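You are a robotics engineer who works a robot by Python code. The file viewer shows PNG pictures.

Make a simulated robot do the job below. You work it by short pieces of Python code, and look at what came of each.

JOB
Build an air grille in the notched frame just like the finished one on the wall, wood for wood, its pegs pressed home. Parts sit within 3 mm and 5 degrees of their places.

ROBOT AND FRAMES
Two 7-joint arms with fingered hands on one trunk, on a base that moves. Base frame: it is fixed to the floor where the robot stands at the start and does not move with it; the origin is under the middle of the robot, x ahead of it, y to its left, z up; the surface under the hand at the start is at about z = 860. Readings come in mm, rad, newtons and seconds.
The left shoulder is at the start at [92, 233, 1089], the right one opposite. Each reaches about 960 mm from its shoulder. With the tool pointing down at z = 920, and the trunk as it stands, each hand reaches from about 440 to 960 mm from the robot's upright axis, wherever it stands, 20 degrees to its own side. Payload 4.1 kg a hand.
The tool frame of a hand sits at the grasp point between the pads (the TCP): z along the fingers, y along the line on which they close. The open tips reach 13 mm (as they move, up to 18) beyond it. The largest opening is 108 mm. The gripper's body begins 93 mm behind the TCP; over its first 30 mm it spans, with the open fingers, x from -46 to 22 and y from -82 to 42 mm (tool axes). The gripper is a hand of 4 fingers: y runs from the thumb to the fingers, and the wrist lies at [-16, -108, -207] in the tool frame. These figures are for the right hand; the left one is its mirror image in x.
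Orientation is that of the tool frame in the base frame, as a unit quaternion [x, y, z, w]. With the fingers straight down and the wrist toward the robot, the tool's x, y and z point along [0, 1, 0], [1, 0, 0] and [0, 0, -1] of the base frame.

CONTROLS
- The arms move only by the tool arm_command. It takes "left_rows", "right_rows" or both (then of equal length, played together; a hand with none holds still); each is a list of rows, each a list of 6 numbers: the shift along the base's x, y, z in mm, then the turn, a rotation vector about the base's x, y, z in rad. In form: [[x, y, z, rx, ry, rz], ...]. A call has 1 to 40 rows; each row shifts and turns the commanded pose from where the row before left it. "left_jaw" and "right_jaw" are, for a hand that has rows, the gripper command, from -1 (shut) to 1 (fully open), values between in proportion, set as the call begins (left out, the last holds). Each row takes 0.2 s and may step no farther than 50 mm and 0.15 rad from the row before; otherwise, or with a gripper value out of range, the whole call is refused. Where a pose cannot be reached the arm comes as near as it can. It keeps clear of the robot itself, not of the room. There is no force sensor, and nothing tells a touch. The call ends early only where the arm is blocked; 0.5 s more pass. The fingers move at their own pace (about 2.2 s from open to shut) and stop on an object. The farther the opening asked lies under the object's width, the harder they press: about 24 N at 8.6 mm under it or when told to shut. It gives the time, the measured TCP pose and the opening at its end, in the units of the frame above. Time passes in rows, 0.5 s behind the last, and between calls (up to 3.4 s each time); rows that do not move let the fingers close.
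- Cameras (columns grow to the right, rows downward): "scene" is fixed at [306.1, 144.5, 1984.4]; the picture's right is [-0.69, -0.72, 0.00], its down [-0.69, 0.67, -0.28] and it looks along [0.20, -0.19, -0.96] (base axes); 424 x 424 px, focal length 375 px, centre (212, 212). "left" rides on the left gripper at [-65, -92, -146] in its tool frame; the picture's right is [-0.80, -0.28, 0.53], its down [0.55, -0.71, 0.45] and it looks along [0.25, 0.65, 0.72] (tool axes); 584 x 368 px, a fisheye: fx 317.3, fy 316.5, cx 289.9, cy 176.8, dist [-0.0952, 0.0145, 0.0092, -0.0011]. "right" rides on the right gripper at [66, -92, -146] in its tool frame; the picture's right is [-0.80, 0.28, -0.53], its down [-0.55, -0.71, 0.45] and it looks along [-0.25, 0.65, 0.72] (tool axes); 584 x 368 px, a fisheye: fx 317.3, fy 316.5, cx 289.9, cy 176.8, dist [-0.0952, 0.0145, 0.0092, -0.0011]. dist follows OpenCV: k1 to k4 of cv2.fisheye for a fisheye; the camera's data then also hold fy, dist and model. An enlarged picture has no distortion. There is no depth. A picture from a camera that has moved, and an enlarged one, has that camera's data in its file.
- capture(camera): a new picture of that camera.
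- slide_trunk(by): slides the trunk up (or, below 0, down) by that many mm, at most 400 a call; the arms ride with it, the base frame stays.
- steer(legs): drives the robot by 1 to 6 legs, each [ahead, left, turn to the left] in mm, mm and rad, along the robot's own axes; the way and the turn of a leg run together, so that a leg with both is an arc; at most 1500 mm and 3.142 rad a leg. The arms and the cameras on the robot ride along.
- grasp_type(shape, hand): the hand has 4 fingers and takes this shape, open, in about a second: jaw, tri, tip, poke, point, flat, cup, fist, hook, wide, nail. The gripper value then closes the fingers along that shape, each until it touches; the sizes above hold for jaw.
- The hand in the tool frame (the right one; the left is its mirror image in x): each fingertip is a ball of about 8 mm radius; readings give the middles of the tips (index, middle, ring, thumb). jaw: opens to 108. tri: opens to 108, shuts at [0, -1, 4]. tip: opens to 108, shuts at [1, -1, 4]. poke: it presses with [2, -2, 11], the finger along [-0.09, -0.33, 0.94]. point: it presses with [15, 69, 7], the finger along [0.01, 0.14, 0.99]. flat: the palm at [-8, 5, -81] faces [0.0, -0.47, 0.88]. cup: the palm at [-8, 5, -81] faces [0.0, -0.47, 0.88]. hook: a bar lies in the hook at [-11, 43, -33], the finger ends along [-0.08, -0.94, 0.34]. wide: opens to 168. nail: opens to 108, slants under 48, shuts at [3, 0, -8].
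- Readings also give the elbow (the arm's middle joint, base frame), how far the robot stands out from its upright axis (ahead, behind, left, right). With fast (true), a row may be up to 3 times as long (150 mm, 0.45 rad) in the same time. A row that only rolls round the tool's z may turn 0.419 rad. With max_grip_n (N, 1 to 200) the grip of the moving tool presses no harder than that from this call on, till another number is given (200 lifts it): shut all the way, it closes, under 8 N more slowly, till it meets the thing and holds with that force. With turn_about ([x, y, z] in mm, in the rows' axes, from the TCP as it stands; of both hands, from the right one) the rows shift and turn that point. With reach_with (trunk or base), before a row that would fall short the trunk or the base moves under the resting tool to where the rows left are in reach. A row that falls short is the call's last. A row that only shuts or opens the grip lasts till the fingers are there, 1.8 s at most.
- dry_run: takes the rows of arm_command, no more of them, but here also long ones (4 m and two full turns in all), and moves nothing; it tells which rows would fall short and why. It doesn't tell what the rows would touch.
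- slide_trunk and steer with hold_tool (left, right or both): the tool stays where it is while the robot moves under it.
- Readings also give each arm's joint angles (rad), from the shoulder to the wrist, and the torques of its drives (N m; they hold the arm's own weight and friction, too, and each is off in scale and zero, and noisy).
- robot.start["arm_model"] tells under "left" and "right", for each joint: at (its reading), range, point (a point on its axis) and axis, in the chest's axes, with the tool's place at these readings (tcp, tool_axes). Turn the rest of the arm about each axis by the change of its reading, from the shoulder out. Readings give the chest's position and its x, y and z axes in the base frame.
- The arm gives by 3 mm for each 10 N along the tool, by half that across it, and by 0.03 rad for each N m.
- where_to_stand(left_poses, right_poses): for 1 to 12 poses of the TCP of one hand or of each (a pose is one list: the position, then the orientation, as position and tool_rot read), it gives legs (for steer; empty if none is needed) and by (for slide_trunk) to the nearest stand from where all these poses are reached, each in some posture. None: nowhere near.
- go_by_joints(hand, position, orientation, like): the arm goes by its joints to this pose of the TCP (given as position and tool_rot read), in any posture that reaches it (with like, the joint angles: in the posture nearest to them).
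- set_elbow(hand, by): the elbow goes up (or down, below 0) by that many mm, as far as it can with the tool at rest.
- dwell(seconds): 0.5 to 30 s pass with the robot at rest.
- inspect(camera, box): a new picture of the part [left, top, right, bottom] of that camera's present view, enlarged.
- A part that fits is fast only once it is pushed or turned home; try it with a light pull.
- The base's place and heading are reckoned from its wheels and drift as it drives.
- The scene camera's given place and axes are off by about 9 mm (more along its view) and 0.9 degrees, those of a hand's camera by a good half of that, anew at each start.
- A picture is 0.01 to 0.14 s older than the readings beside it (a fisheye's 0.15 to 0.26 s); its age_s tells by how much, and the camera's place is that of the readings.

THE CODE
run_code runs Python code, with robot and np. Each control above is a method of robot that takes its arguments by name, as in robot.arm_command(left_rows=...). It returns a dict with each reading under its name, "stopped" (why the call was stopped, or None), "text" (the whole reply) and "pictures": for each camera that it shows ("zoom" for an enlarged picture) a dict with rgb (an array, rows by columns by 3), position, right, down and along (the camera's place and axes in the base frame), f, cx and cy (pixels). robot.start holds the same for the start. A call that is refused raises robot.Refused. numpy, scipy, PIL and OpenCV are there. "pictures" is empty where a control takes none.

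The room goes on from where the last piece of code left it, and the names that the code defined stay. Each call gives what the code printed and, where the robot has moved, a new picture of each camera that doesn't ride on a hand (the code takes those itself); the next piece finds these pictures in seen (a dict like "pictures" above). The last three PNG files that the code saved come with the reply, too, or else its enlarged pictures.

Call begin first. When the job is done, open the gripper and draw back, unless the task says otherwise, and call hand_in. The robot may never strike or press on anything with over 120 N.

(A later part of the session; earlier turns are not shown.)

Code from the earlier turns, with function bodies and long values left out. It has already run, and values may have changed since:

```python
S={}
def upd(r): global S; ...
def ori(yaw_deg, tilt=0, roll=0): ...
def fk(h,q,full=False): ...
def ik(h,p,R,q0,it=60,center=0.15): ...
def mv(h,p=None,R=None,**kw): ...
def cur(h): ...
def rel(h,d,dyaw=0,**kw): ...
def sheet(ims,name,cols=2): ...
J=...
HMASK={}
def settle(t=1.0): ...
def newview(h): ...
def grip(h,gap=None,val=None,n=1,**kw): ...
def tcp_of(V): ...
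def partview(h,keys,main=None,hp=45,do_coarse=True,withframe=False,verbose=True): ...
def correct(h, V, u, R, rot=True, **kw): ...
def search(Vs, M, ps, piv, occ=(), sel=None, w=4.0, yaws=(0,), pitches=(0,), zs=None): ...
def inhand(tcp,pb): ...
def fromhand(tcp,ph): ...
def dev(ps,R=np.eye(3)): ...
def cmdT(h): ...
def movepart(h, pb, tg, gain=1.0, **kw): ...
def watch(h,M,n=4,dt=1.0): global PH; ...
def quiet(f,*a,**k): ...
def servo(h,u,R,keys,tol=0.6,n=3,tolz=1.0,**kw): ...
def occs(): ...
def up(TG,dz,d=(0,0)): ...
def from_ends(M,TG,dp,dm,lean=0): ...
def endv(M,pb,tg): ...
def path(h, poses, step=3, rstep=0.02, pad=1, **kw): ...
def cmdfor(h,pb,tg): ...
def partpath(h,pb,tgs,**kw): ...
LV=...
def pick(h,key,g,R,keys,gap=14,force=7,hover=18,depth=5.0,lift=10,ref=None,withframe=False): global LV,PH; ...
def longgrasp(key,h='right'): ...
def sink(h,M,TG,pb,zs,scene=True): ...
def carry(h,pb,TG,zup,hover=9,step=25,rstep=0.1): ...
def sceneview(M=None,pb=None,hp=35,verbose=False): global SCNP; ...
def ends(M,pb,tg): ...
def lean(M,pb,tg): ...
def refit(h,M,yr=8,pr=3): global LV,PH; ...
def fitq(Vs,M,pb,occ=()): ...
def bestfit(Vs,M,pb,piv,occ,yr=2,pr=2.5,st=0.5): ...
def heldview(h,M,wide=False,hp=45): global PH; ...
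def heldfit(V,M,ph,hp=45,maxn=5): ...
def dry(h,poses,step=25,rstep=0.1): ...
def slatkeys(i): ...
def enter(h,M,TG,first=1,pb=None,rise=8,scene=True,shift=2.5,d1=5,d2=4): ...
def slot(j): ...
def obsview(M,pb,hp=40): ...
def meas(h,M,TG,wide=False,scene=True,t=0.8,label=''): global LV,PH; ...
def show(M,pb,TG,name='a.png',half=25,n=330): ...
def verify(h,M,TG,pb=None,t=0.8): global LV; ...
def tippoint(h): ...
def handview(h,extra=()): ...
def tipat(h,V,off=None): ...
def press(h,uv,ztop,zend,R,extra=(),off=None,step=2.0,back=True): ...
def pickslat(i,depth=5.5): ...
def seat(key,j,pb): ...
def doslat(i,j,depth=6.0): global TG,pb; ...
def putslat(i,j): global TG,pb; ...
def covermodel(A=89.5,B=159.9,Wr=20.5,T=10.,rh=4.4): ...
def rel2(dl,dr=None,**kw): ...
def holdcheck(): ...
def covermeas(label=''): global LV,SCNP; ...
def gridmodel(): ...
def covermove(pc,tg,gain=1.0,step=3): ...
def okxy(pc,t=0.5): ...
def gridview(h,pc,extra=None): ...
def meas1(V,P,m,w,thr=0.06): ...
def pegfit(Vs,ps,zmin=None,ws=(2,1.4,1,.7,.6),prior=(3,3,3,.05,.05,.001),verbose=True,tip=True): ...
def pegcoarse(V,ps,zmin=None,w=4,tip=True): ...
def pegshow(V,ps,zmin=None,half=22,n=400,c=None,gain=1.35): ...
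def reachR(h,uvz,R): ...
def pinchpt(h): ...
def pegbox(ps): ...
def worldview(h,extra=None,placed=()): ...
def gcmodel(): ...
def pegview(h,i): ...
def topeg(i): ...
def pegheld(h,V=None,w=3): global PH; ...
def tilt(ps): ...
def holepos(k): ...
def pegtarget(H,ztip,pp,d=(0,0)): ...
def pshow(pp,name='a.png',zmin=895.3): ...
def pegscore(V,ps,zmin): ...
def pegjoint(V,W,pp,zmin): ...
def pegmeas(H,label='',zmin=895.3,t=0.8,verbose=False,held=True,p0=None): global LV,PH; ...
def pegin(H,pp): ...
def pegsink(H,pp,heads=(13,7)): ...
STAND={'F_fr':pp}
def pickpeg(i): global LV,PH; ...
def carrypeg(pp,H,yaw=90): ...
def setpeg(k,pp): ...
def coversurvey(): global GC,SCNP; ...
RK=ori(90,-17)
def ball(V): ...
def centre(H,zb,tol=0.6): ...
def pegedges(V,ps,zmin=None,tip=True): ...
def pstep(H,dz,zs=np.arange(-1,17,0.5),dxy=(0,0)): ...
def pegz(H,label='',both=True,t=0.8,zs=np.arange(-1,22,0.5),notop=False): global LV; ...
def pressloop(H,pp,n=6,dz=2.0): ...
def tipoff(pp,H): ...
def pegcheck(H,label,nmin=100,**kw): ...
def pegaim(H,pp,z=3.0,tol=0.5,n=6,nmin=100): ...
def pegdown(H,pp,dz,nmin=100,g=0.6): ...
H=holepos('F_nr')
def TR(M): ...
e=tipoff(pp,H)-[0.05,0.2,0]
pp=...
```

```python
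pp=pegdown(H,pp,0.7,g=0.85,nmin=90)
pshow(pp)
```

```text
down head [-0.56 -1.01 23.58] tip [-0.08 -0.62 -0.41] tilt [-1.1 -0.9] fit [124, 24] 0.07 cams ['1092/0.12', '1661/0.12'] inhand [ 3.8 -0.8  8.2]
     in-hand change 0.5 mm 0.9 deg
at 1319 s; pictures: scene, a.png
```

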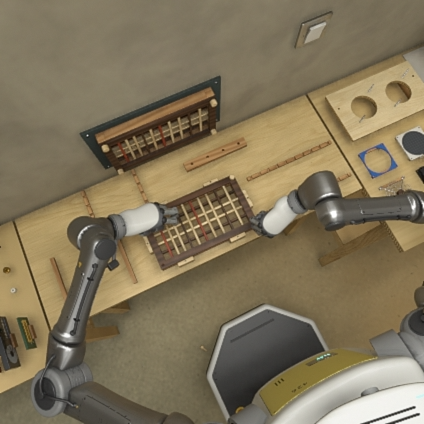

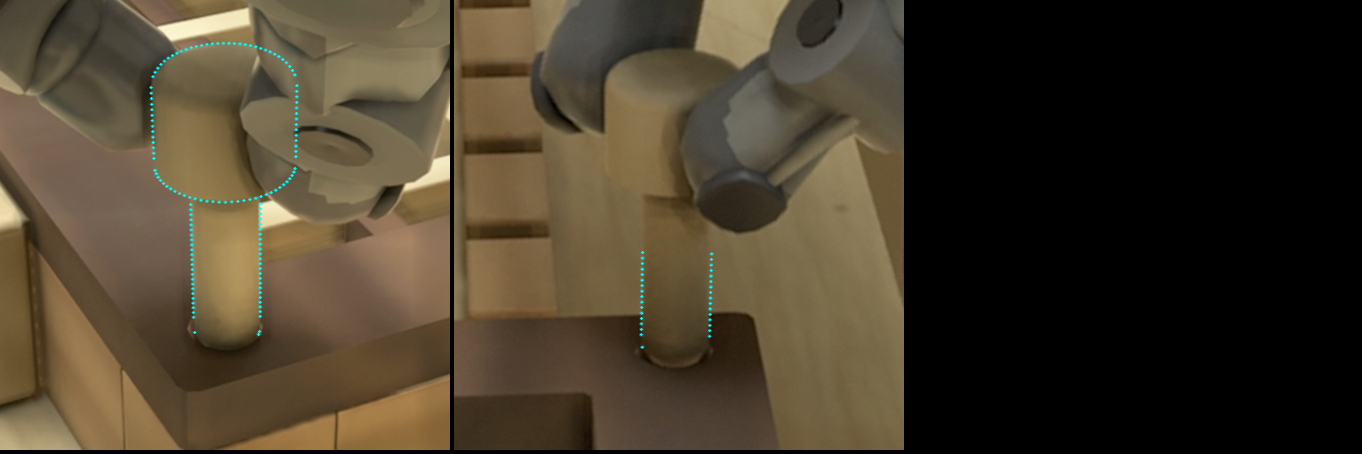

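```python
quiet(rel,'right',(0.3,0.9,-0.8),step=0.7,pad=1); pp=pegcheck(H,'in',90); print(pegcheck.d)
if tipoff(pp,H)[2]<-0.9 and pegcheck.d[1]<2.5:
    e=(pp[0]-H)[:2]-[0.05,0.2]
    quiet(rel,'right',(*np.clip(-e*0.6,-.7,.7),-1.5),step=0.7,pad=1); pp=pegcheck(H,'in',85); print(pegcheck.d)
pshow(pp)
```

```text
in head [-1.08 -1.63 23.4 ] tip [ 0.36  1.28 -0.38] tilt [-3.4 -7. ] fit [106, 20] 0.09 cams ['1145/0.12', '1638/0.12'] inhand [ 4.7 -2.   6.6]
   CHECK: moved in hand 2.2 mm 6.5 deg
Traceback (most recent call last):
  File "code150", line 1, in <module>
    quiet(rel,'right',(0.3,0.9,-0.8),step=0.7,pad=1); pp=pegcheck(H,'in',90); print(pegcheck.d)
                                                         ~~~~~~~~^^^^^^^^^^^
RuntimeError: peg reading doubtful
at 1321 s; pictures: scene, a.png
```

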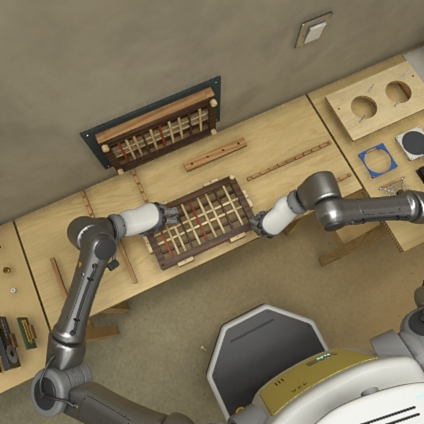

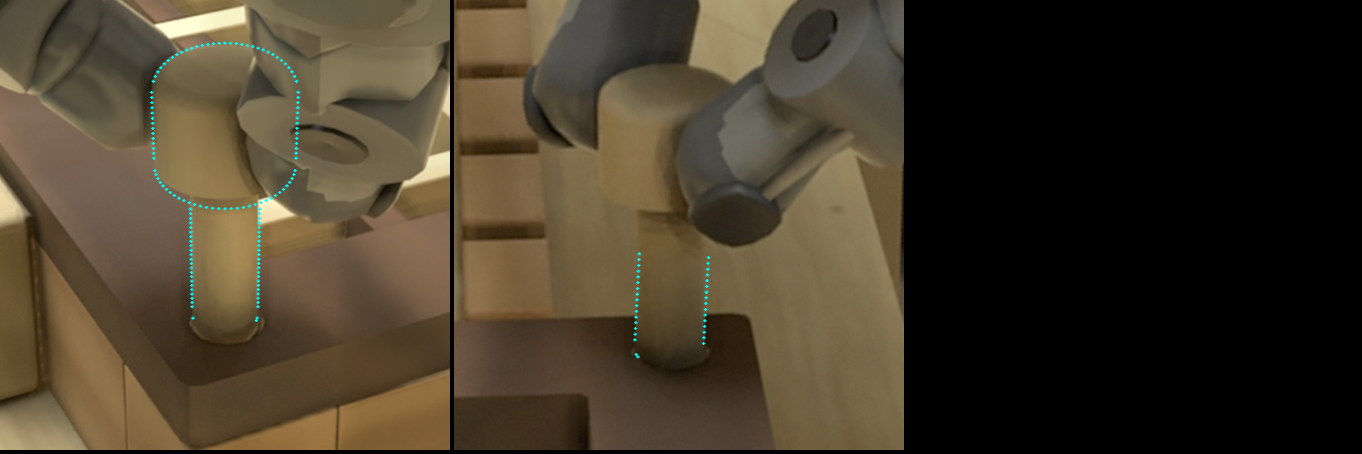

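```python
V,W=LV; tcp=tcp_of(V); PH=(np.array([3.7,-0.6,8.7]),tcp[1].T@pp[1])
p0=fromhand(tcp,PH); print('by hand',np.round(p0[0]-H,2),tilt(p0))
W.low=False
p1=pegfit([V,W],p0,zmin=895.3,ws=(1.2,.8,.6),prior=(.6,.6,.6,.02,.02,.02),verbose=True); print(np.round(p1[0]-H,2),np.round(tipoff(p1,H),2),tilt(p1),pegfit.q[:2],np.round(inhand(tcp,p1)[0],1))
sheet([pegshow(X,q,895.3,half=26,n=400,c=p0[0]-[0,0,8]) for q in(p0,p1) for X in LV],'a.png',4)
```

```text
by hand [-0.05  0.54 22.2 ] [-1.1 -0.9]
     bot:0.09(30) hs:-0.03(26) ss:-0.02(48) top:0.07(33)
     bot:0.02(29) hs:0.07(17) ss:-0.18(48) top:0.03(27)
[ 0.18  1.07 21.76] [ 0.15  0.85 -2.24] [0.1 0.5] ([117, 91], 0.07618102811667234) [ 3.5 -0.2  9.3]
at 1321 s; pictures: a.png
```

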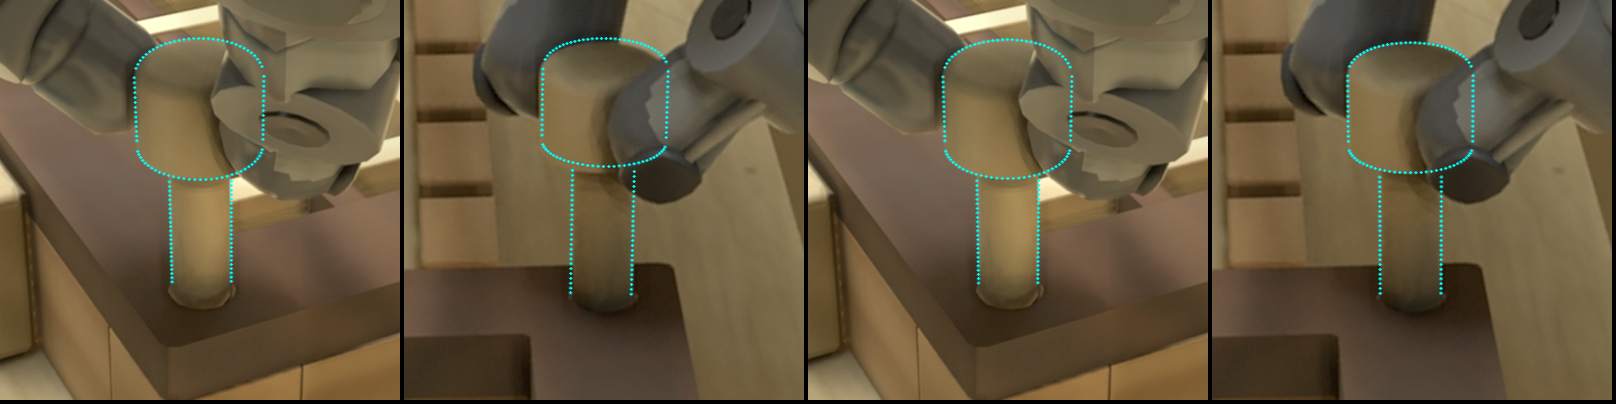

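```python
src='''
def pegm2(H,label='',t=0.8,show=True):
    global PH,LV
    if t: settle(t)
    V=worldview('right',None); tcp=tcp_of(V); p0=fromhand(tcp,PH); HMASK.pop('right',None); V.cover(pegbox(p0),hp=40,maxn=2)
    W=worldview('left',pegbox(p0)); LV=[V,W]
    pp=pegfit([V,W],p0,zmin=895.3,ws=(1.4,1.0,.8,.6),prior=(.7,.7,.7,.025,.025,.025),verbose=False); q=pegfit.q
    ph=inhand(tcp,pp); dpos=np.linalg.norm(PH[0]-ph[0]); dang=np.degrees(np.arccos(np.clip(PH[1][:,2]@ph[1][:,2],-1,1)))
    print(label,'head',np.round(pp[0]-H,2),'tip',np.round(tipoff(pp,H),2),'tilt',tilt(pp),'fit',q[0],'%.2f'%q[1],'cams',['%d/%.2f'%(a.n,a.med) for a in LV],'inhand',np.round(ph[0],1),'chg %.1f %.1f'%(dpos,dang))
    if show: pshow(pp)
    if min(q[0])<45 or q[1]>0.12 or dpos>2.5 or dang>5: raise RuntimeError('peg reading doubtful')
    PH=ph; return pp
'''
open('lib33.py','w').write(src); exec(src)
PH=inhand(tcp,p1); pp=p1
for dz in (2.5,3.0):
    e=(pp[0]-H)[:2]
    quiet(rel,'right',(*np.clip(-e*0.5,-.6,.6),-dz),step=1.0,pad=1); z0=pp[0][2]; pp=pegm2(H,'feed')
    if z0-pp[0][2]<dz*0.5: break
```

```text
feed head [-0.29  0.31 19.26] tip [-0.31 -0.02 -4.74] tilt [0.  0.8] fit [113, 94] 0.07 cams ['1077/0.12', '1629/0.12'] inhand [ 3.7 -0.5  8.9] chg 0.5 0.3
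feed head [-0.03  0.1  17.06] tip [-0.04 -0.26 -6.94] tilt [0.  0.9] fit [102, 96] 0.08 cams ['1011/0.11', '1642/0.12'] inhand [ 3.5 -0.   9.3] chg 0.6 0.1
at 1325 s; pictures: scene, a.png
```

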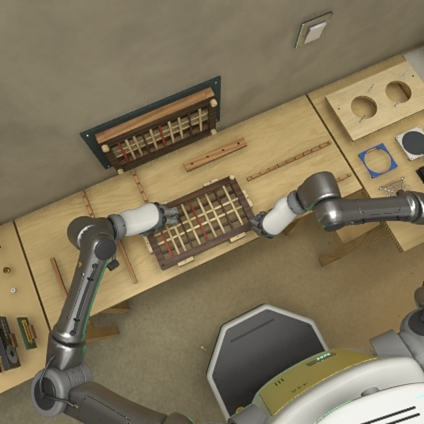

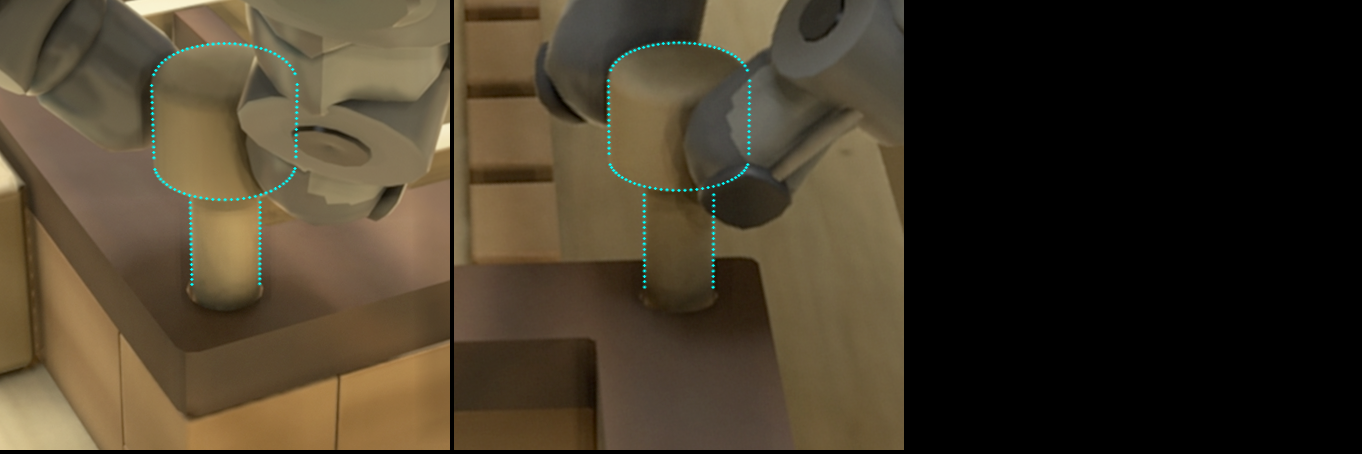

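```python
for dz in (2.0,1.5,1.5,1.5):
    e=(pp[0]-H)[:2]; ph=PH[0].copy()
    quiet(rel,'right',(*np.clip(-e*0.5,-.6,.6),-dz),step=1.0,pad=1); z0=pp[0][2]; pp=pegm2(H,'feed')
    if z0-pp[0][2]<dz*0.4 or np.linalg.norm(PH[0]-ph)>1.0: break
```

```text
feed head [ 0.18 -0.15 15.46] tip [-0.03 -0.58 -8.54] tilt [0.5 1. ] fit [102, 90] 0.07 cams ['963/0.12', '1639/0.11'] inhand [ 3.3 -0.3  8.8] chg 0.6 0.6
feed head [ 0.32  0.39 14.8 ] tip [-0.04 -0.14 -9.19] tilt [0.9 1.3] fit [100, 84] 0.06 cams ['982/0.11', '1639/0.12'] inhand [ 3.1 -0.4  8.5] chg 0.4 0.5
feed head [ 0.26  0.33 12.88] tip [ -0.05  -0.57 -11.11] tilt [0.7 2.1] fit [91, 87] 0.07 cams ['970/0.12', '1623/0.11'] inhand [ 3.3 -0.6  8.4] chg 0.3 0.9
feed head [ 0.01  0.02 12.15] tip [ -0.03  -0.43 -11.84] tilt [0.1 1.1] fit [88, 85] 0.08 cams ['958/0.11', '1611/0.11'] inhand [ 3.3 -0.6  8.4] chg 0.1 1.2
at 1331 s; pictures: scene, a.png
```

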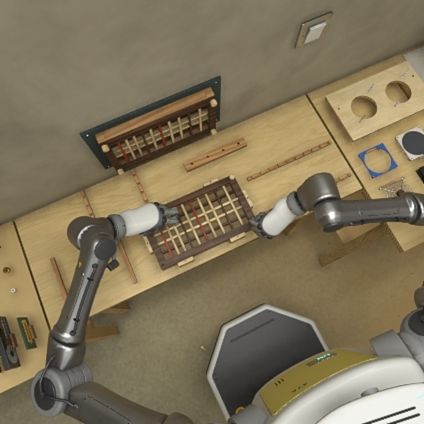

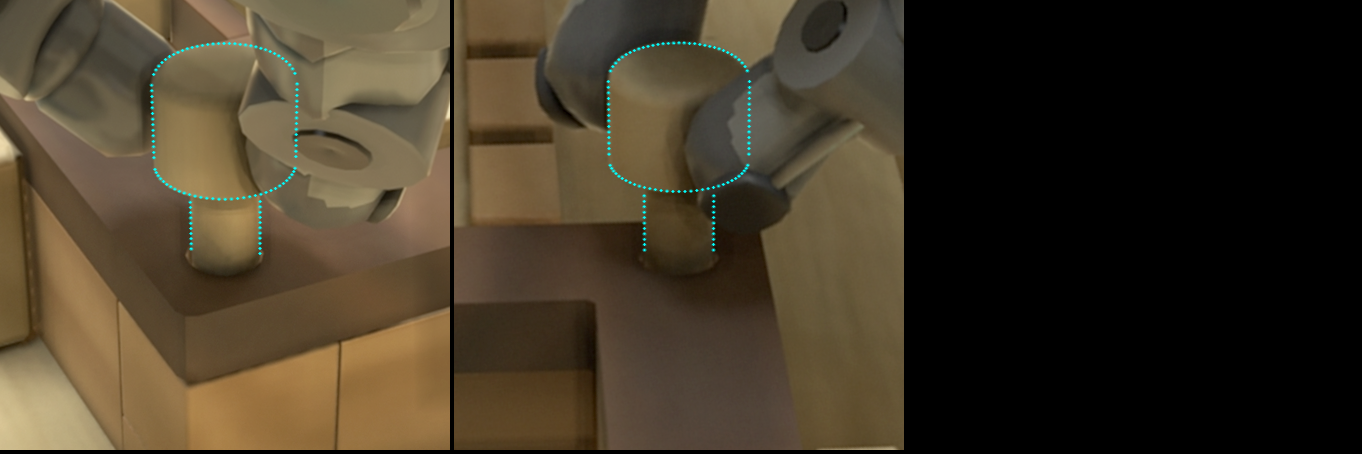

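```python
grip('right',26,n=3); quiet(rel,'right',(0,0,26),step=6)
pp=pegz(H,'released',zs=np.arange(6,16,0.5)); STAND['F_nr']=pp
sheet([pegshow(W,pp,894.9,26,400) for W in LV],'a.png',3)
quiet(rel,'right',(0,0,25),step=8)
for y in (90,105,120):
    r=reachR('right',H+[0,0,25],ori(y,-17)); print(y,np.round(r[0],2),r[1:])
print(np.round(S['right_joint angles'],2))
```

```text
right gap 26.3 [[0.7, 21.2, 4.7], [-8.6, -4.3, -51.4], [-26.8, -7.5, -60.3], [-0.9, -20.1, 2.9]]
released head [ 0.61  0.11 12.  ] tilt [1.3 0.7] fit [114, 115] 0.06 cams ['1386/0.13', '1625/0.12']
90 [ 0.62  0.93 -0.68  2.14  1.65 -0.99 -0.59] (0.0, 0.38, array([ 227., -400., 1050.]), array([ 462., -152., 1086.]))
105 [ 0.69  0.87 -0.66  1.99  1.87 -1.2  -0.88] (0.0, 0.53, array([ 256., -377., 1051.]), array([ 504., -142., 1086.]))
120 [ 0.82  0.83 -0.74  1.84  2.03 -1.37 -1.12] (0.0, 0.64, array([ 291., -355., 1071.]), array([ 542., -121., 1086.]))
[ 0.66  1.03 -0.7   2.39  1.44 -1.   -1.01]
at 1336 s; pictures: scene, a.png
```

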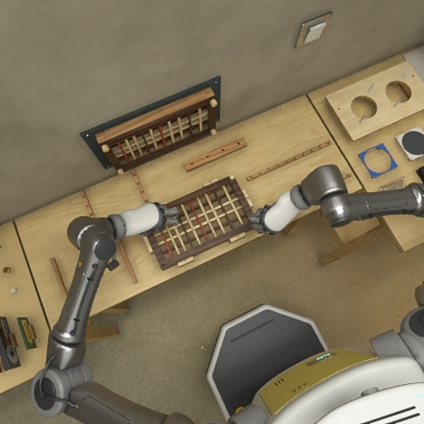

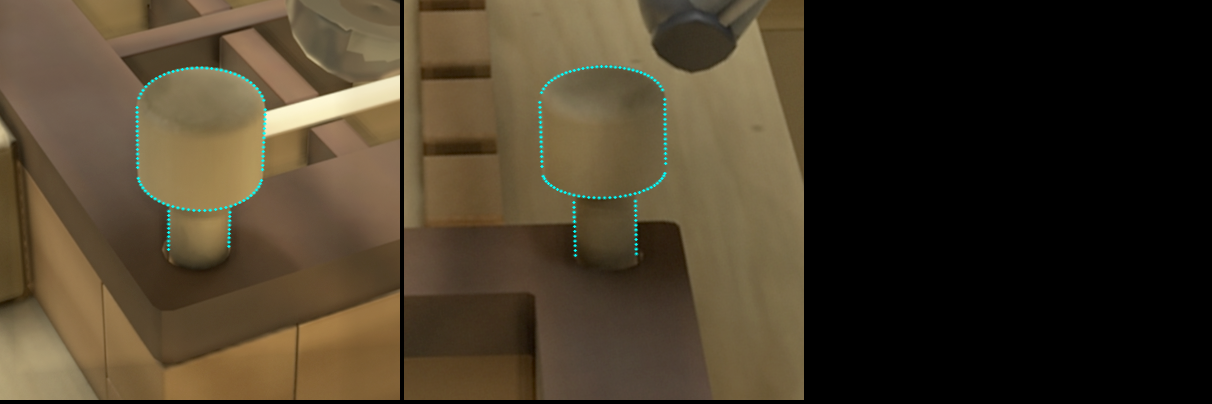

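```python
mv('right',H+[0,0,75],RK,step=12,rstep=0.08)
upd(robot.grasp_type(shape='poke',hand='right')); grip('right',val=-1,n=3,max_grip_n=200); settle(0.8)
quiet(mv,'right',H+[0,0,48],RK,step=8)
d=centre(H+[0.3,-2.5,0],pp[0][2]+12+10,tol=0.8)
pp=pstep(H,3.0,zs=np.arange(6,14,0.5))
pp=pressloop(H,pp,3,dz=1.8)
```

```text
right cmd [446.   12.5 970. ] meas [443.4   6.9 963.7] rot [ 13.36 -13.18  89.69] dRot [-0.11  0.05  0.42] gap 26.2
right gap 0.0 [[3.2, -1.1, 1.6], [-9.9, -4.5, -50.9], [-26.4, -8.0, -58.9], [6.4, -2.9, -44.0]]
  ball off [-5.6 -5.   5. ]
  ball off [ 0.1  1.  -0.4]
  ball off [-0.1  0.5 -0.3]
press head [ 0.64  0.5  11.95] tilt [1.6 2.4] fit [79, 84] 0.03 cams ['1128/0.11', '1635/0.12']
     ball-top [1.  0.5 6.8] ball-hole [1.7 1. ] true-cmd [-1.4 -5.  -6.2] [2.5, 0.7, 3.8]
press head [-0.03 -0.72 11.46] tilt [-0.2 -0.7] fit [74, 84] 0.03 cams ['1093/0.10', '1658/0.13']
     ball-top [ 1.  -0.6  6.5] ball-hole [ 1.  -1.3] true-cmd [-1.6 -5.3 -5.8] [2.4, -0.5, 2.8]
press head [-0.09  1.21 10.07] tilt [-0.3  5. ] fit [69, 74] 0.03 cams ['1092/0.11', '1641/0.12']
     ball-top [1.4 1.2 5.1] ball-hole [1.3 2.4] true-cmd [-1.9 -5.6 -6.2] [1.8, 2.7, 4.4]
press head [-0.18 -0.62  9.12] tilt [-0.5 -0.1] fit [65, 77] 0.03 cams ['1092/0.11', '1656/0.12']
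     ball-top [ 1.4 -0.5  6.8] ball-hole [ 1.2 -1.1] true-cmd [-2.2 -6.  -5.3] [1.7, 1.6, 2.3]
at 1353 s; pictures: scene, a.png
```

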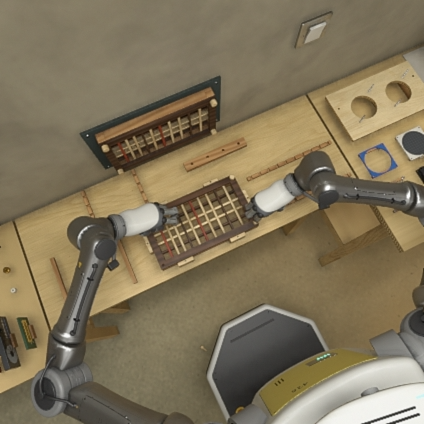

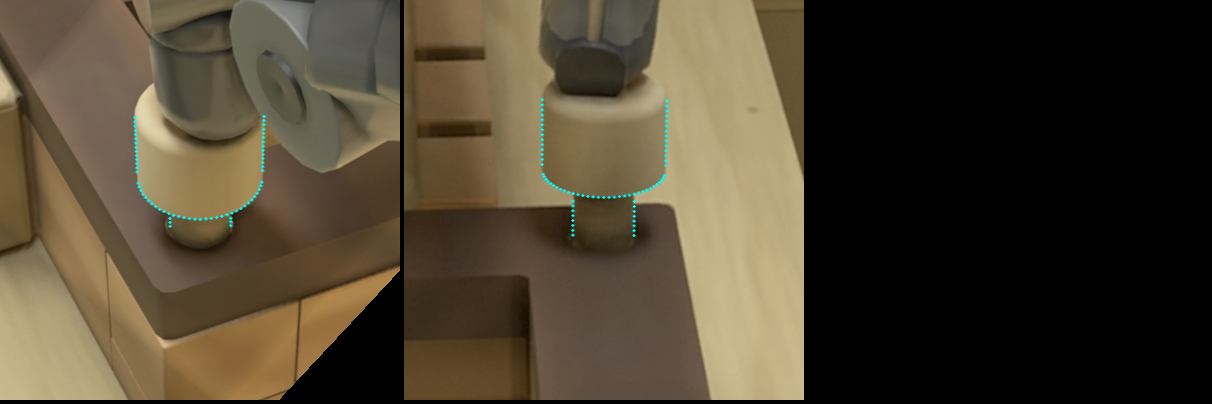

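```python
pp=pressloop(H,pp,5,dz=2.0)
```

```text
press head [-0.18 -0.78  8.04] tilt [-0.7 -1.4] fit [59, 70] 0.02 cams ['1101/0.11', '1669/0.13']
     ball-top [ 0.6 -4.1  4.4] ball-hole [ 0.4 -4.8] true-cmd [-2.  -5.2 -5.5] [2.9, -3.6, 2.1]
press head [0.26 0.77 7.84] tilt [0.8 3.8] fit [60, 68] 0.03 cams ['1105/0.11', '1639/0.13']
     ball-top [ 0.  -4.1  3.6] ball-hole [ 0.3 -3.3] true-cmd [-1.7 -5.7 -4.3] [3.5, -2.3, 2.7]
press head [-0.21  1.15  7.49] tilt [-0.2  5.2] fit [63, 65] 0.03 cams ['1092/0.10', '1630/0.13']
     ball-top [ 1.3 -2.6  3.2] ball-hole [ 1.1 -1.5] true-cmd [-2.2 -6.1 -2.7] [1.9, 0.7, 3.9]
press head [0.38 0.55 6.79] tilt [0.7 3.3] fit [60, 67] 0.03 cams ['1068/0.12', '1620/0.13']
     ball-top [0.9 3.  0.8] ball-hole [1.2 3.5] true-cmd [-2.  -4.7 -4.2] [2.0, 5.5, 5.1]
press head [-0.07 -0.95  4.75] tilt [-0.5 -3.8] fit [58, 65] 0.03 cams ['1047/0.11', '1619/0.15']
     ball-top [1.2 0.4 0.5] ball-hole [ 1.1 -0.5] true-cmd [-1.7 -2.8 -4.4] [2.2, 0.5, 3.6]
at 1362 s; pictures: scene, a.png
```

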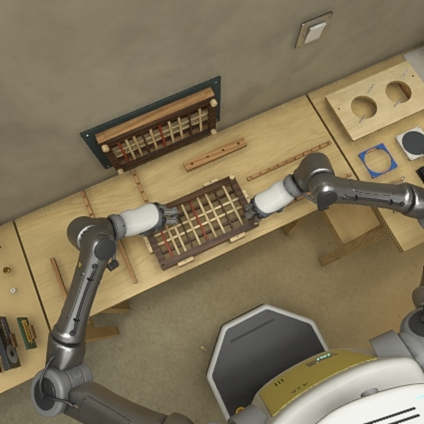

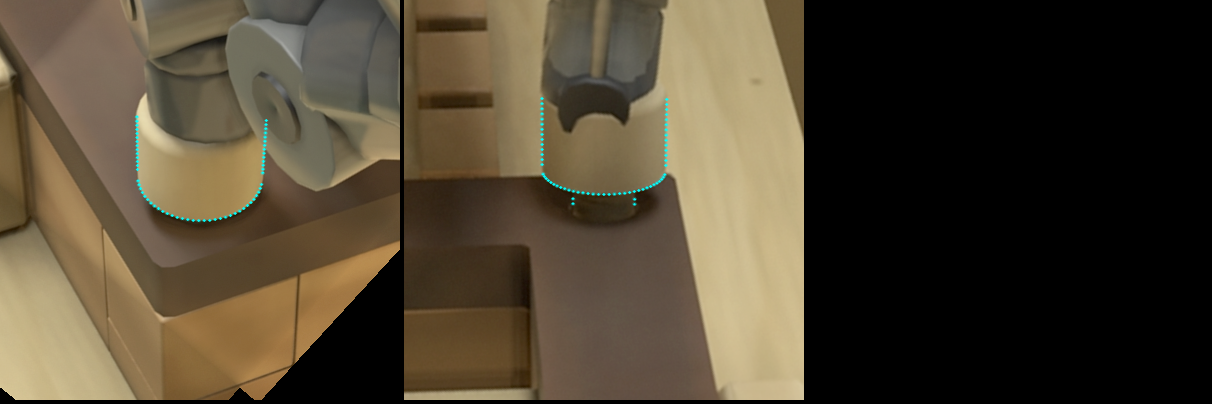

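```python
quiet(rel,'right',(0,0,10),step=1.2,pad=0); quiet(rel,'right',(0,0,8),step=3,pad=1)
pp=pegz(H,'free',zs=np.arange(-1,10,0.5)); print(ball(LV[0])-pp[0]-[0,0,12],S['right_fingertips'][0])
sheet([pegshow(W,pp,894.9,26,400) for W in LV],'a.png',3)
```

```text
free head [ 0.03 -0.69  4.56] tilt [ 0.1 -1. ] fit [85, 94] 0.03 cams ['1125/0.12', '1607/0.14']
[-0.268 -2.063 15.794] [3.0, 0.0, 3.0]
at 1366 s; pictures: scene, a.png
```

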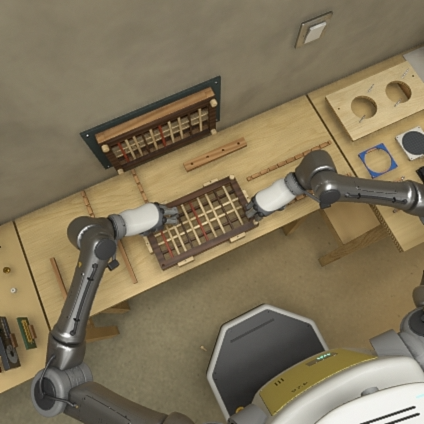

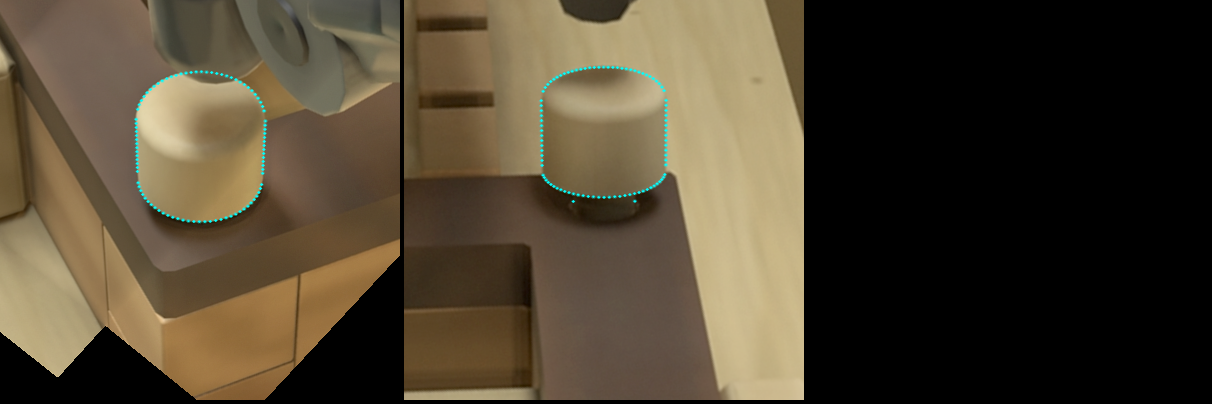

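```python
d=centre(H+[0.0,-2.0,0],pp[0][2]+12+9.5,tol=0.9)
pp=pstep(H,3.5,zs=np.arange(-1,7,0.5))
pp=pressloop(H,pp,4,dz=2.0)
```

```text
ball off [-0.2 -0.8  6.3]
  ball off [1.1 0.5 0.6]
  ball off [-0.6  0.3 -0.6]
press head [ 0.01 -0.37  4.52] tilt [-0.3 -0.6] fit [59, 61] 0.02 cams ['1128/0.12', '1617/0.14']
     ball-top [-1.8 -1.6  6.2] ball-hole [-1.8 -1.9] true-cmd [-3.  -4.1 -6.8] [3.1, 0.1, 3.3]
press head [0.07 0.47 4.48] tilt [-0.3  0.2] fit [58, 62] 0.02 cams ['1074/0.12', '1610/0.15']
     ball-top [-1.  -0.9  5.4] ball-hole [-1.  -0.4] true-cmd [-3.3 -3.9 -5.1] [2.1, 0.9, 4.1]
press head [ 0.02 -0.71  3.48] tilt [-0.1 -1.8] fit [58, 60] 0.02 cams ['1059/0.11', '1618/0.14']
     ball-top [0.6 0.9 2.9] ball-hole [0.6 0.2] true-cmd [-2.1 -3.3 -6.8] [1.7, 1.2, 4.0]
press head [-0.12 -0.81  3.45] tilt [-0.8 -3.3] fit [55, 60] 0.02 cams ['1029/0.10', '1621/0.14']
     ball-top [-0.9 -0.1  2.1] ball-hole [-1.  -0.9] true-cmd [-2.5 -2.5 -6.5] [2.9, -0.9, 2.4]
press head [ 0.   -0.08  3.18] tilt [-0.2 -1. ] fit [55, 60] 0.02 cams ['1042/0.10', '1609/0.14']
     ball-top [-1.   0.   1.2] ball-hole [-1. -0.] true-cmd [-2.5 -3.  -5.3] [3.1, -0.6, 2.9]
at 1379 s; pictures: scene, a.png
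```

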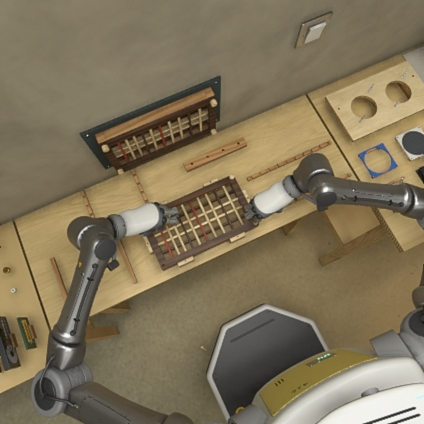

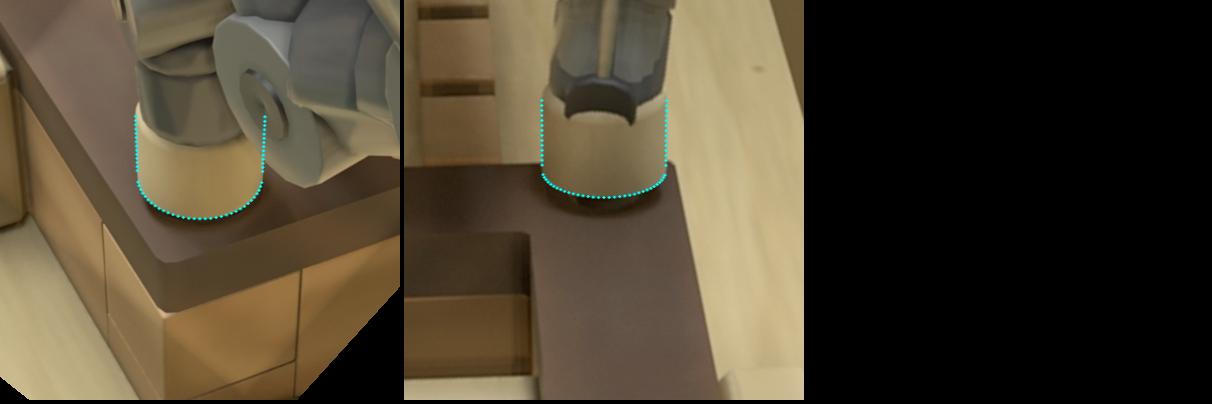

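```python
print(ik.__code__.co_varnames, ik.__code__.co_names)
def torq(h,n=6):
    T=[]
    for i in range(n): settle(0.5); T.append(S[h+'_joint torques'])
    return np.mean(T,0),np.std(T,0)
t1,s1=torq('right',3); q1=np.array(S['right_joint angles']); print(np.round(t1,2),np.round(s1,2))
pp=pstep(H,0,zs=np.arange(-1,7,0.5))
print(robot.start['arm_model']['right'])
```

```text
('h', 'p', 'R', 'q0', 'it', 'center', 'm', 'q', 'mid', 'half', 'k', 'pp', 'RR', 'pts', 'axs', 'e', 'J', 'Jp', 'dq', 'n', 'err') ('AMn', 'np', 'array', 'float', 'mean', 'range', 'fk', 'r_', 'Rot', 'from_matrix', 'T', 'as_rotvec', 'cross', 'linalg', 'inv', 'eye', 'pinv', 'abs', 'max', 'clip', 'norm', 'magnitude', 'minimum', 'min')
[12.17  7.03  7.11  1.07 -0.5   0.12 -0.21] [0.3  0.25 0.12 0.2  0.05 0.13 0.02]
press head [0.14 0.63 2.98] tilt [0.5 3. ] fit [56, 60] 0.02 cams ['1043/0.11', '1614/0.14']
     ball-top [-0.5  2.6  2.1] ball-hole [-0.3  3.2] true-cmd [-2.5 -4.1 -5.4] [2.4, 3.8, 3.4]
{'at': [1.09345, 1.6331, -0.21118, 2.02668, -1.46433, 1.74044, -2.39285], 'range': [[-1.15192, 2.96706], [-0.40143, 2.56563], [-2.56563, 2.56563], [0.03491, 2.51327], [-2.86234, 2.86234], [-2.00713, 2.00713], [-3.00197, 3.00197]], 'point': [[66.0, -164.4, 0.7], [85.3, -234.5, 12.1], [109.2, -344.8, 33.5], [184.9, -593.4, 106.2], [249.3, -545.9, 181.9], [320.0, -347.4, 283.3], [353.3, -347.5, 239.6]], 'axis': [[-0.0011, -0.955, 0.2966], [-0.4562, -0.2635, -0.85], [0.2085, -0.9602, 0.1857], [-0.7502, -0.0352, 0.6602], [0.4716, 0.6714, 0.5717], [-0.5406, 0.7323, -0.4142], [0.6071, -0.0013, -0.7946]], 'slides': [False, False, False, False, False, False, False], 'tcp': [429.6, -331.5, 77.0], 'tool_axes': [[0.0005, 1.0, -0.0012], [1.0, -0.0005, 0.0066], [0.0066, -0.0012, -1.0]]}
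at 1381 s; pictures: scene, 7302_zoom.png, 7303_zoom.png, 7304_zoom.png
```

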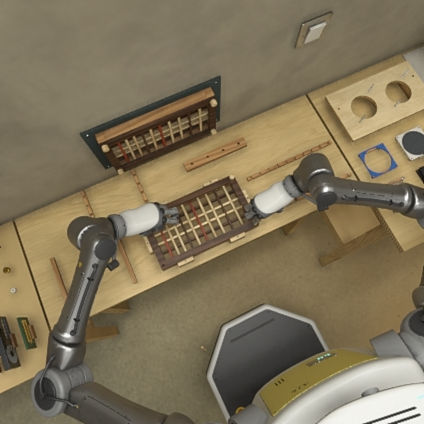

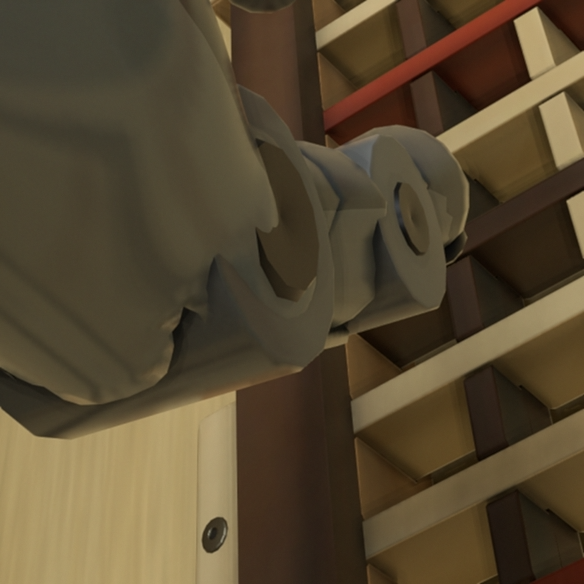

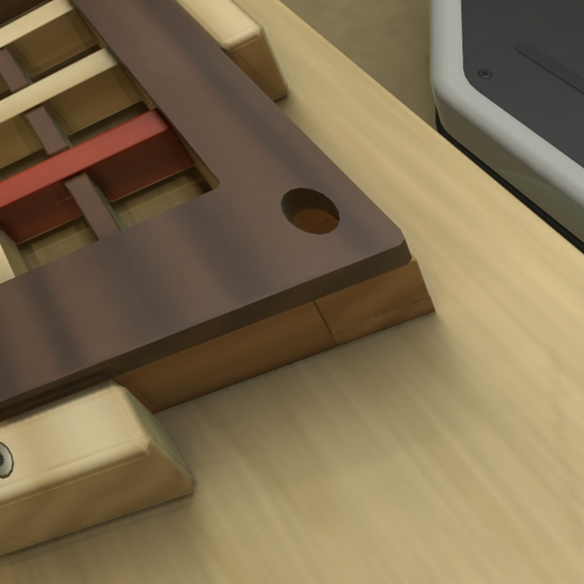

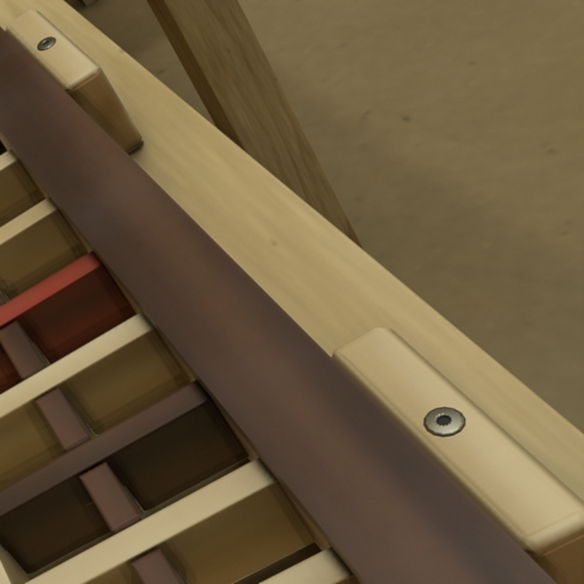

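```python
quiet(rel,'right',(0,0,10),step=1.2,pad=0); quiet(rel,'right',(0,0,6),step=3,pad=1); settle(0.5)
quiet(rel,'right',(0,0,-4),step=1.0,pad=1)
t0,s0=torq('right',3); print(np.round(t0,2),np.round(t1-t0,2))
def jac(h):
    pp_,RR,pts,axs=fk(h,np.array(S[h+'_joint angles'])); return np.array([np.cross(a,pp_-p) for a,p in zip(axs,pts)])/1000
J=jac('right'); print(np.round(J,2)); print('Fz',J[:,2]@(t1-t0)/(J[:,2]@J[:,2]),np.linalg.lstsq(J,t1-t0,rcond=None)[0])
pp=pegz(H,'free',zs=np.arange(-1,10,0.5)); print(ball(LV[0])-pp[0]-[0,0,12],S['right_fingertips'][0],np.round(tcp_of(LV[0])[0]-cur('right'),1))
sheet([pegshow(W,pp,894.9,26,400) for W in LV],'a.png',3)
```

```text
[14.86  7.14 10.1   1.86 -0.33  0.76 -0.06] [-2.69 -0.11 -2.99 -0.78 -0.17 -0.64 -0.14]
Traceback (most recent call last):
  File "code160", line 6, in <module>
    J=jac('right'); print(np.round(J,2)); print('Fz',J[:,2]@(t1-t0)/(J[:,2]@J[:,2]),np.linalg.lstsq(J,t1-t0,rcond=None)[0])
  File "code160", line 5, in jac
    pp_,RR,pts,axs=fk(h,np.array(S[h+'_joint angles'])); return np.array([np.cross(a,pp_-p) for a,p in zip(axs,pts)])/1000
    ^^^^^^^^^^^^^^
ValueError: not enough values to unpack (expected 4, got 2)
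at 1387 s; pictures: scene
```

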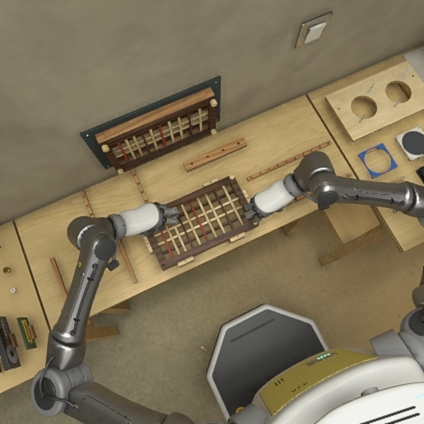

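```python
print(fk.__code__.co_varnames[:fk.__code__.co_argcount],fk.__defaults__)
def jac(h):
    pp_,RR,pts,axs=fk(h,np.array(S[h+'_joint angles']),True); return np.array([np.cross(a,pp_-p) for a,p in zip(axs,pts)])/1000
J=jac('right'); print(np.round(J,2)); print('Fz',J[:,2]@(t1-t0)/(J[:,2]@J[:,2]),np.linalg.lstsq(J,t1-t0,rcond=None)[0])
pp=pegz(H,'free',zs=np.arange(-1,10,0.5)); print(ball(LV[0])-pp[0]-[0,0,12],S['right_fingertips'][0],np.round(tcp_of(LV[0])[0]-cur('right'),1))
sheet([pegshow(W,pp,894.9,26,400) for W in LV],'a.png',3)
```

```text
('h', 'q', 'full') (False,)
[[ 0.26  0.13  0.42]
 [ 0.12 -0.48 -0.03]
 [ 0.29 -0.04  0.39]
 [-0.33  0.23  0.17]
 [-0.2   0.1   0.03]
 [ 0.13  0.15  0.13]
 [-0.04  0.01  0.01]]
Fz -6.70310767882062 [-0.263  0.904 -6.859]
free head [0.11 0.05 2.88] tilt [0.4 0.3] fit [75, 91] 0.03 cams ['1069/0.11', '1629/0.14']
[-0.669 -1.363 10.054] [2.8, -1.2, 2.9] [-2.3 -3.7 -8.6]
at 1388 s; pictures: scene, a.png
```

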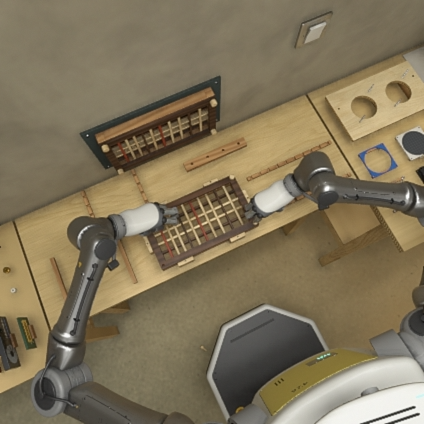

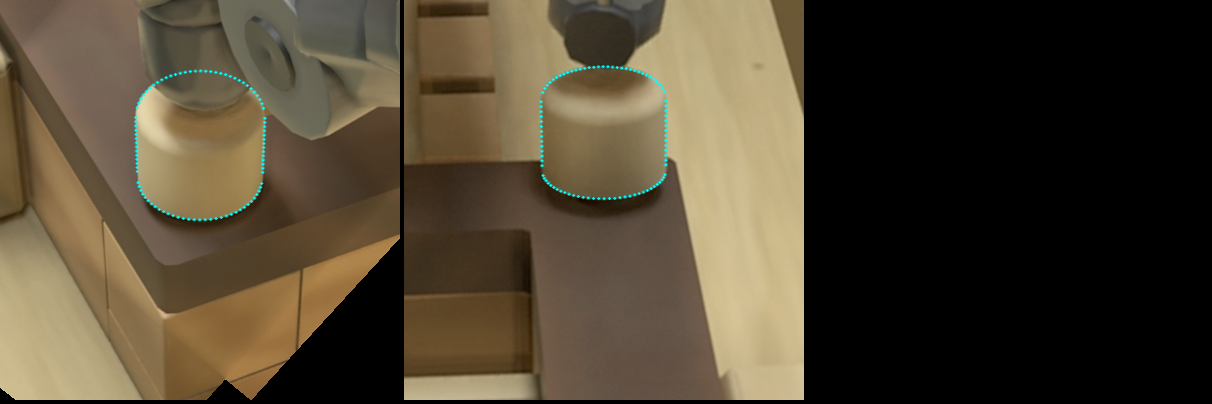

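```python
src='''
def force(h,t0):
    J=jac(h); d=np.array(S[h+'_joint torques'])-t0; return -J[:,2]@d/(J[:,2]@J[:,2])
'''
open('lib34.py','w').write(src); exec(src)
quiet(rel,'right',(0.6,-2.0,0),step=1,pad=1)
pp=pstep(H,5.0,zs=np.arange(-1,5,0.5)); print('F',force('right',t0))
for i in range(3):
    b=ball(LV[0])-H
    pp=pstep(H,3.0,zs=np.arange(-1,5,0.5),dxy=np.clip(-(b[:2]-[0,-2.5])*0.4,-1,1)); print('F',force('right',t0))
    if pp[0][2]-H[2]<0.4 or (ball(LV[0])-pp[0])[2]-12<-1 or force('right',t0)>35: break
sheet([pegshow(W,pp,894.9,26,400) for W in LV],'a.png',3)
```

```text
press head [0.09 0.27 2.86] tilt [ 0.3 -0.3] fit [61, 61] 0.02 cams ['1094/0.11', '1619/0.14']
     ball-top [-0.4 -3.2  6.2] ball-hole [-0.3 -2.9] true-cmd [-1.9 -3.7 -7.3] [3.6, -0.8, 3.2]
F 1.4533474210714603
press head [-0.13  0.04  2.51] tilt [-0.3  0.8] fit [61, 60] 0.02 cams ['1097/0.12', '1616/0.14']
     ball-top [0.7 1.  6.6] ball-hole [0.6 1.1] true-cmd [-2.2 -3.4 -4.7] [2.5, 2.7, 3.8]
F 8.51555410847956
press head [ 0.02 -0.22  1.2 ] tilt [-1.1 -3.5] fit [59, 57] 0.08 cams ['1086/0.10', '1613/0.14']
     ball-top [ 1.6 -1.8  4.4] ball-hole [ 1.6 -2. ] true-cmd [-1.9 -3.6 -4.9] [1.5, 0.8, 3.5]
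F 9.885996385885315
press head [-0.06 -0.11  0.29] tilt [1.1 4.2] fit [59, 56] 0.05 cams ['1055/0.09', '1630/0.14']
     ball-top [ 1.5 -1.2  5.8] ball-hole [ 1.4 -1.3] true-cmd [-1.3 -2.4 -1.6] [1.7, 0.5, 3.2]
F 16.07444862754561
at 1397 s; pictures: scene, a.png
```

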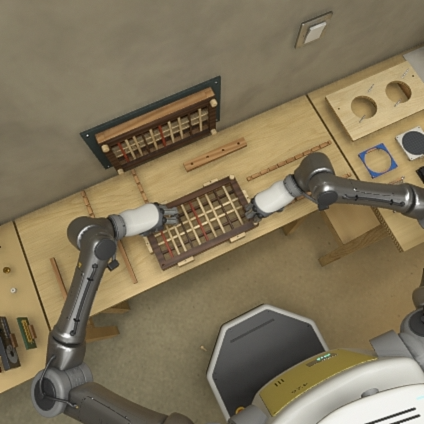

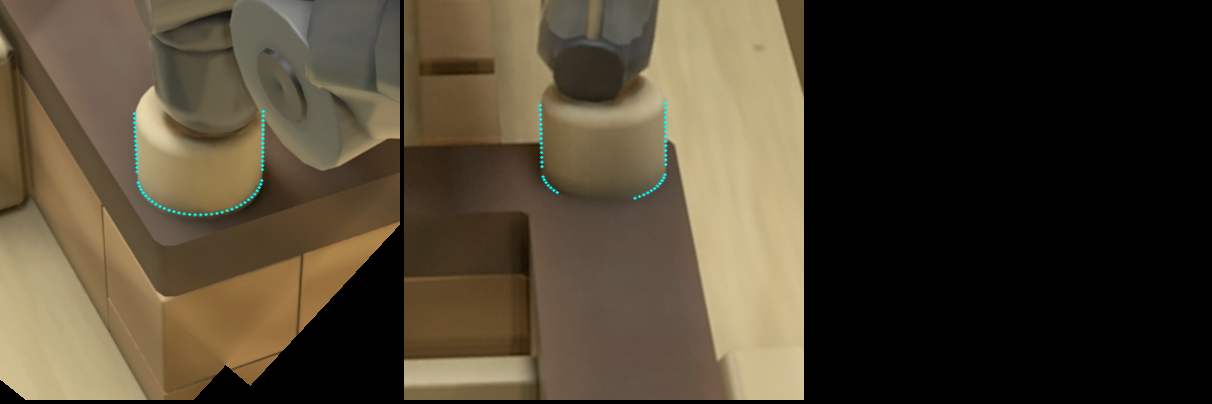

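```python
pp=pstep(H,3.0,zs=np.arange(-1,3,0.5),dxy=(-0.5,-0.8)); print('F',force('right',t0))
quiet(rel,'right',(0,0,12),step=1.5,pad=0); quiet(rel,'right',(0,0,18),step=4,pad=1)
pp=pegz(H,'after',zs=np.arange(-1,8,0.5)); STAND['F_nr']=pp
sheet([pegshow(W,pp,894.9,26,400) for W in LV],'a.png',3)
```

```text
press head [-0.08 -0.4   0.29] tilt [0.9 6.2] fit [59, 55] 0.07 cams ['1104/0.10', '1629/0.14']
     ball-top [ 1.1 -1.5  5.8] ball-hole [ 1.  -1.9] true-cmd [-1.  -2.9  1.3] [1.9, 1.2, 3.4]
F 22.183375878092647
after head [-0.03 -0.18 -0.1 ] tilt [0.7 1.2] fit [74, 85] 0.07 cams ['1137/0.12', '1634/0.15']
at 1403 s; pictures: scene, a.png
```

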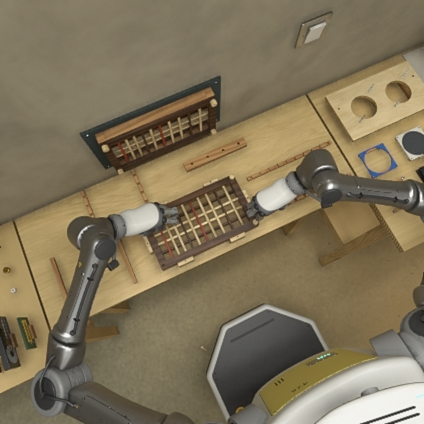

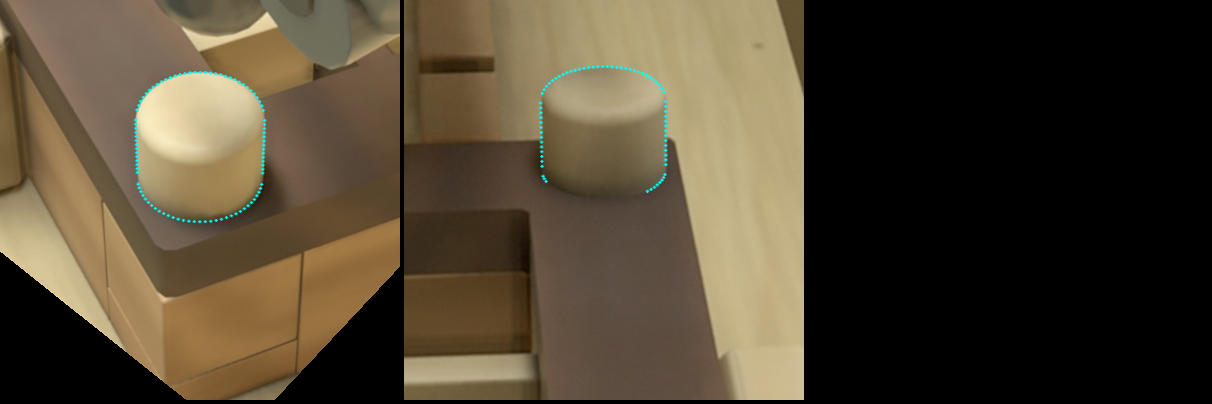

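```python
quiet(rel,'right',(0,0,30),step=8)
quiet(mv,'right',[500,10,1000],RK,step=15)
upd(robot.grasp_type(shape='tip',hand='right')); grip('right',27,n=2,max_grip_n=7)
W=newview('left'); print(W.o)
def axes(z=None,y=None,x=None):
    n=lambda a:np.array(a,float)/np.linalg.norm(a)
    if x is None: y=n(y); z=n(np.array(z,float)-y*(np.array(z,float)@y)); x=np.cross(y,z)
    return np.c_[x,y,z]
P=np.array([520,40,1000.]); Rm=axes(z=[0,0,-1],y=W.o-P); print(Rm, reachR('right',P,TR(Rm)))
for k in ('robot x, y, heading','stands out','chest position','chest axes','trunk travel left (down, up)','left_joint angles','right_joint angles'): print(k,S[k])
```

```text
right gap 25.5 [[-0.4, 21.1, 4.0], [-9.1, -3.8, -51.1], [-26.5, -7.5, -60.1], [-1.8, -22.2, 3.6]]
[ 470.146  385.217 1077.871]
[[-0.99  -0.139 -0.031]
 [-0.143  0.966  0.216]
 [ 0.     0.218 -0.976]] (array([ 0.951,  0.826, -0.707,  1.86 ,  1.839, -1.214, -0.678]), 0.0, 0.65, array([ 319., -344., 1109.]), array([ 558., -107., 1178.]))
robot x, y, heading [-25.3, 123.5, -0.315]
stands out [665.0, 289.0, 581.0, 589.0]
chest position [-18.4, 123.4, 1216.7]
chest axes [[0.9508, -0.3099, -0.0042], [0.3099, 0.9508, 0.0], [0.004, -0.0013, 1.0]]
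trunk travel left (down, up) [-725.0, 215.0]
left_joint angles [0.749, 0.901, -0.552, 1.836, 1.915, -1.134, -0.813]
right_joint angles [0.778, 0.955, -0.614, 2.033, 1.799, -1.08, -0.586]
at 1409 s; pictures: scene
```

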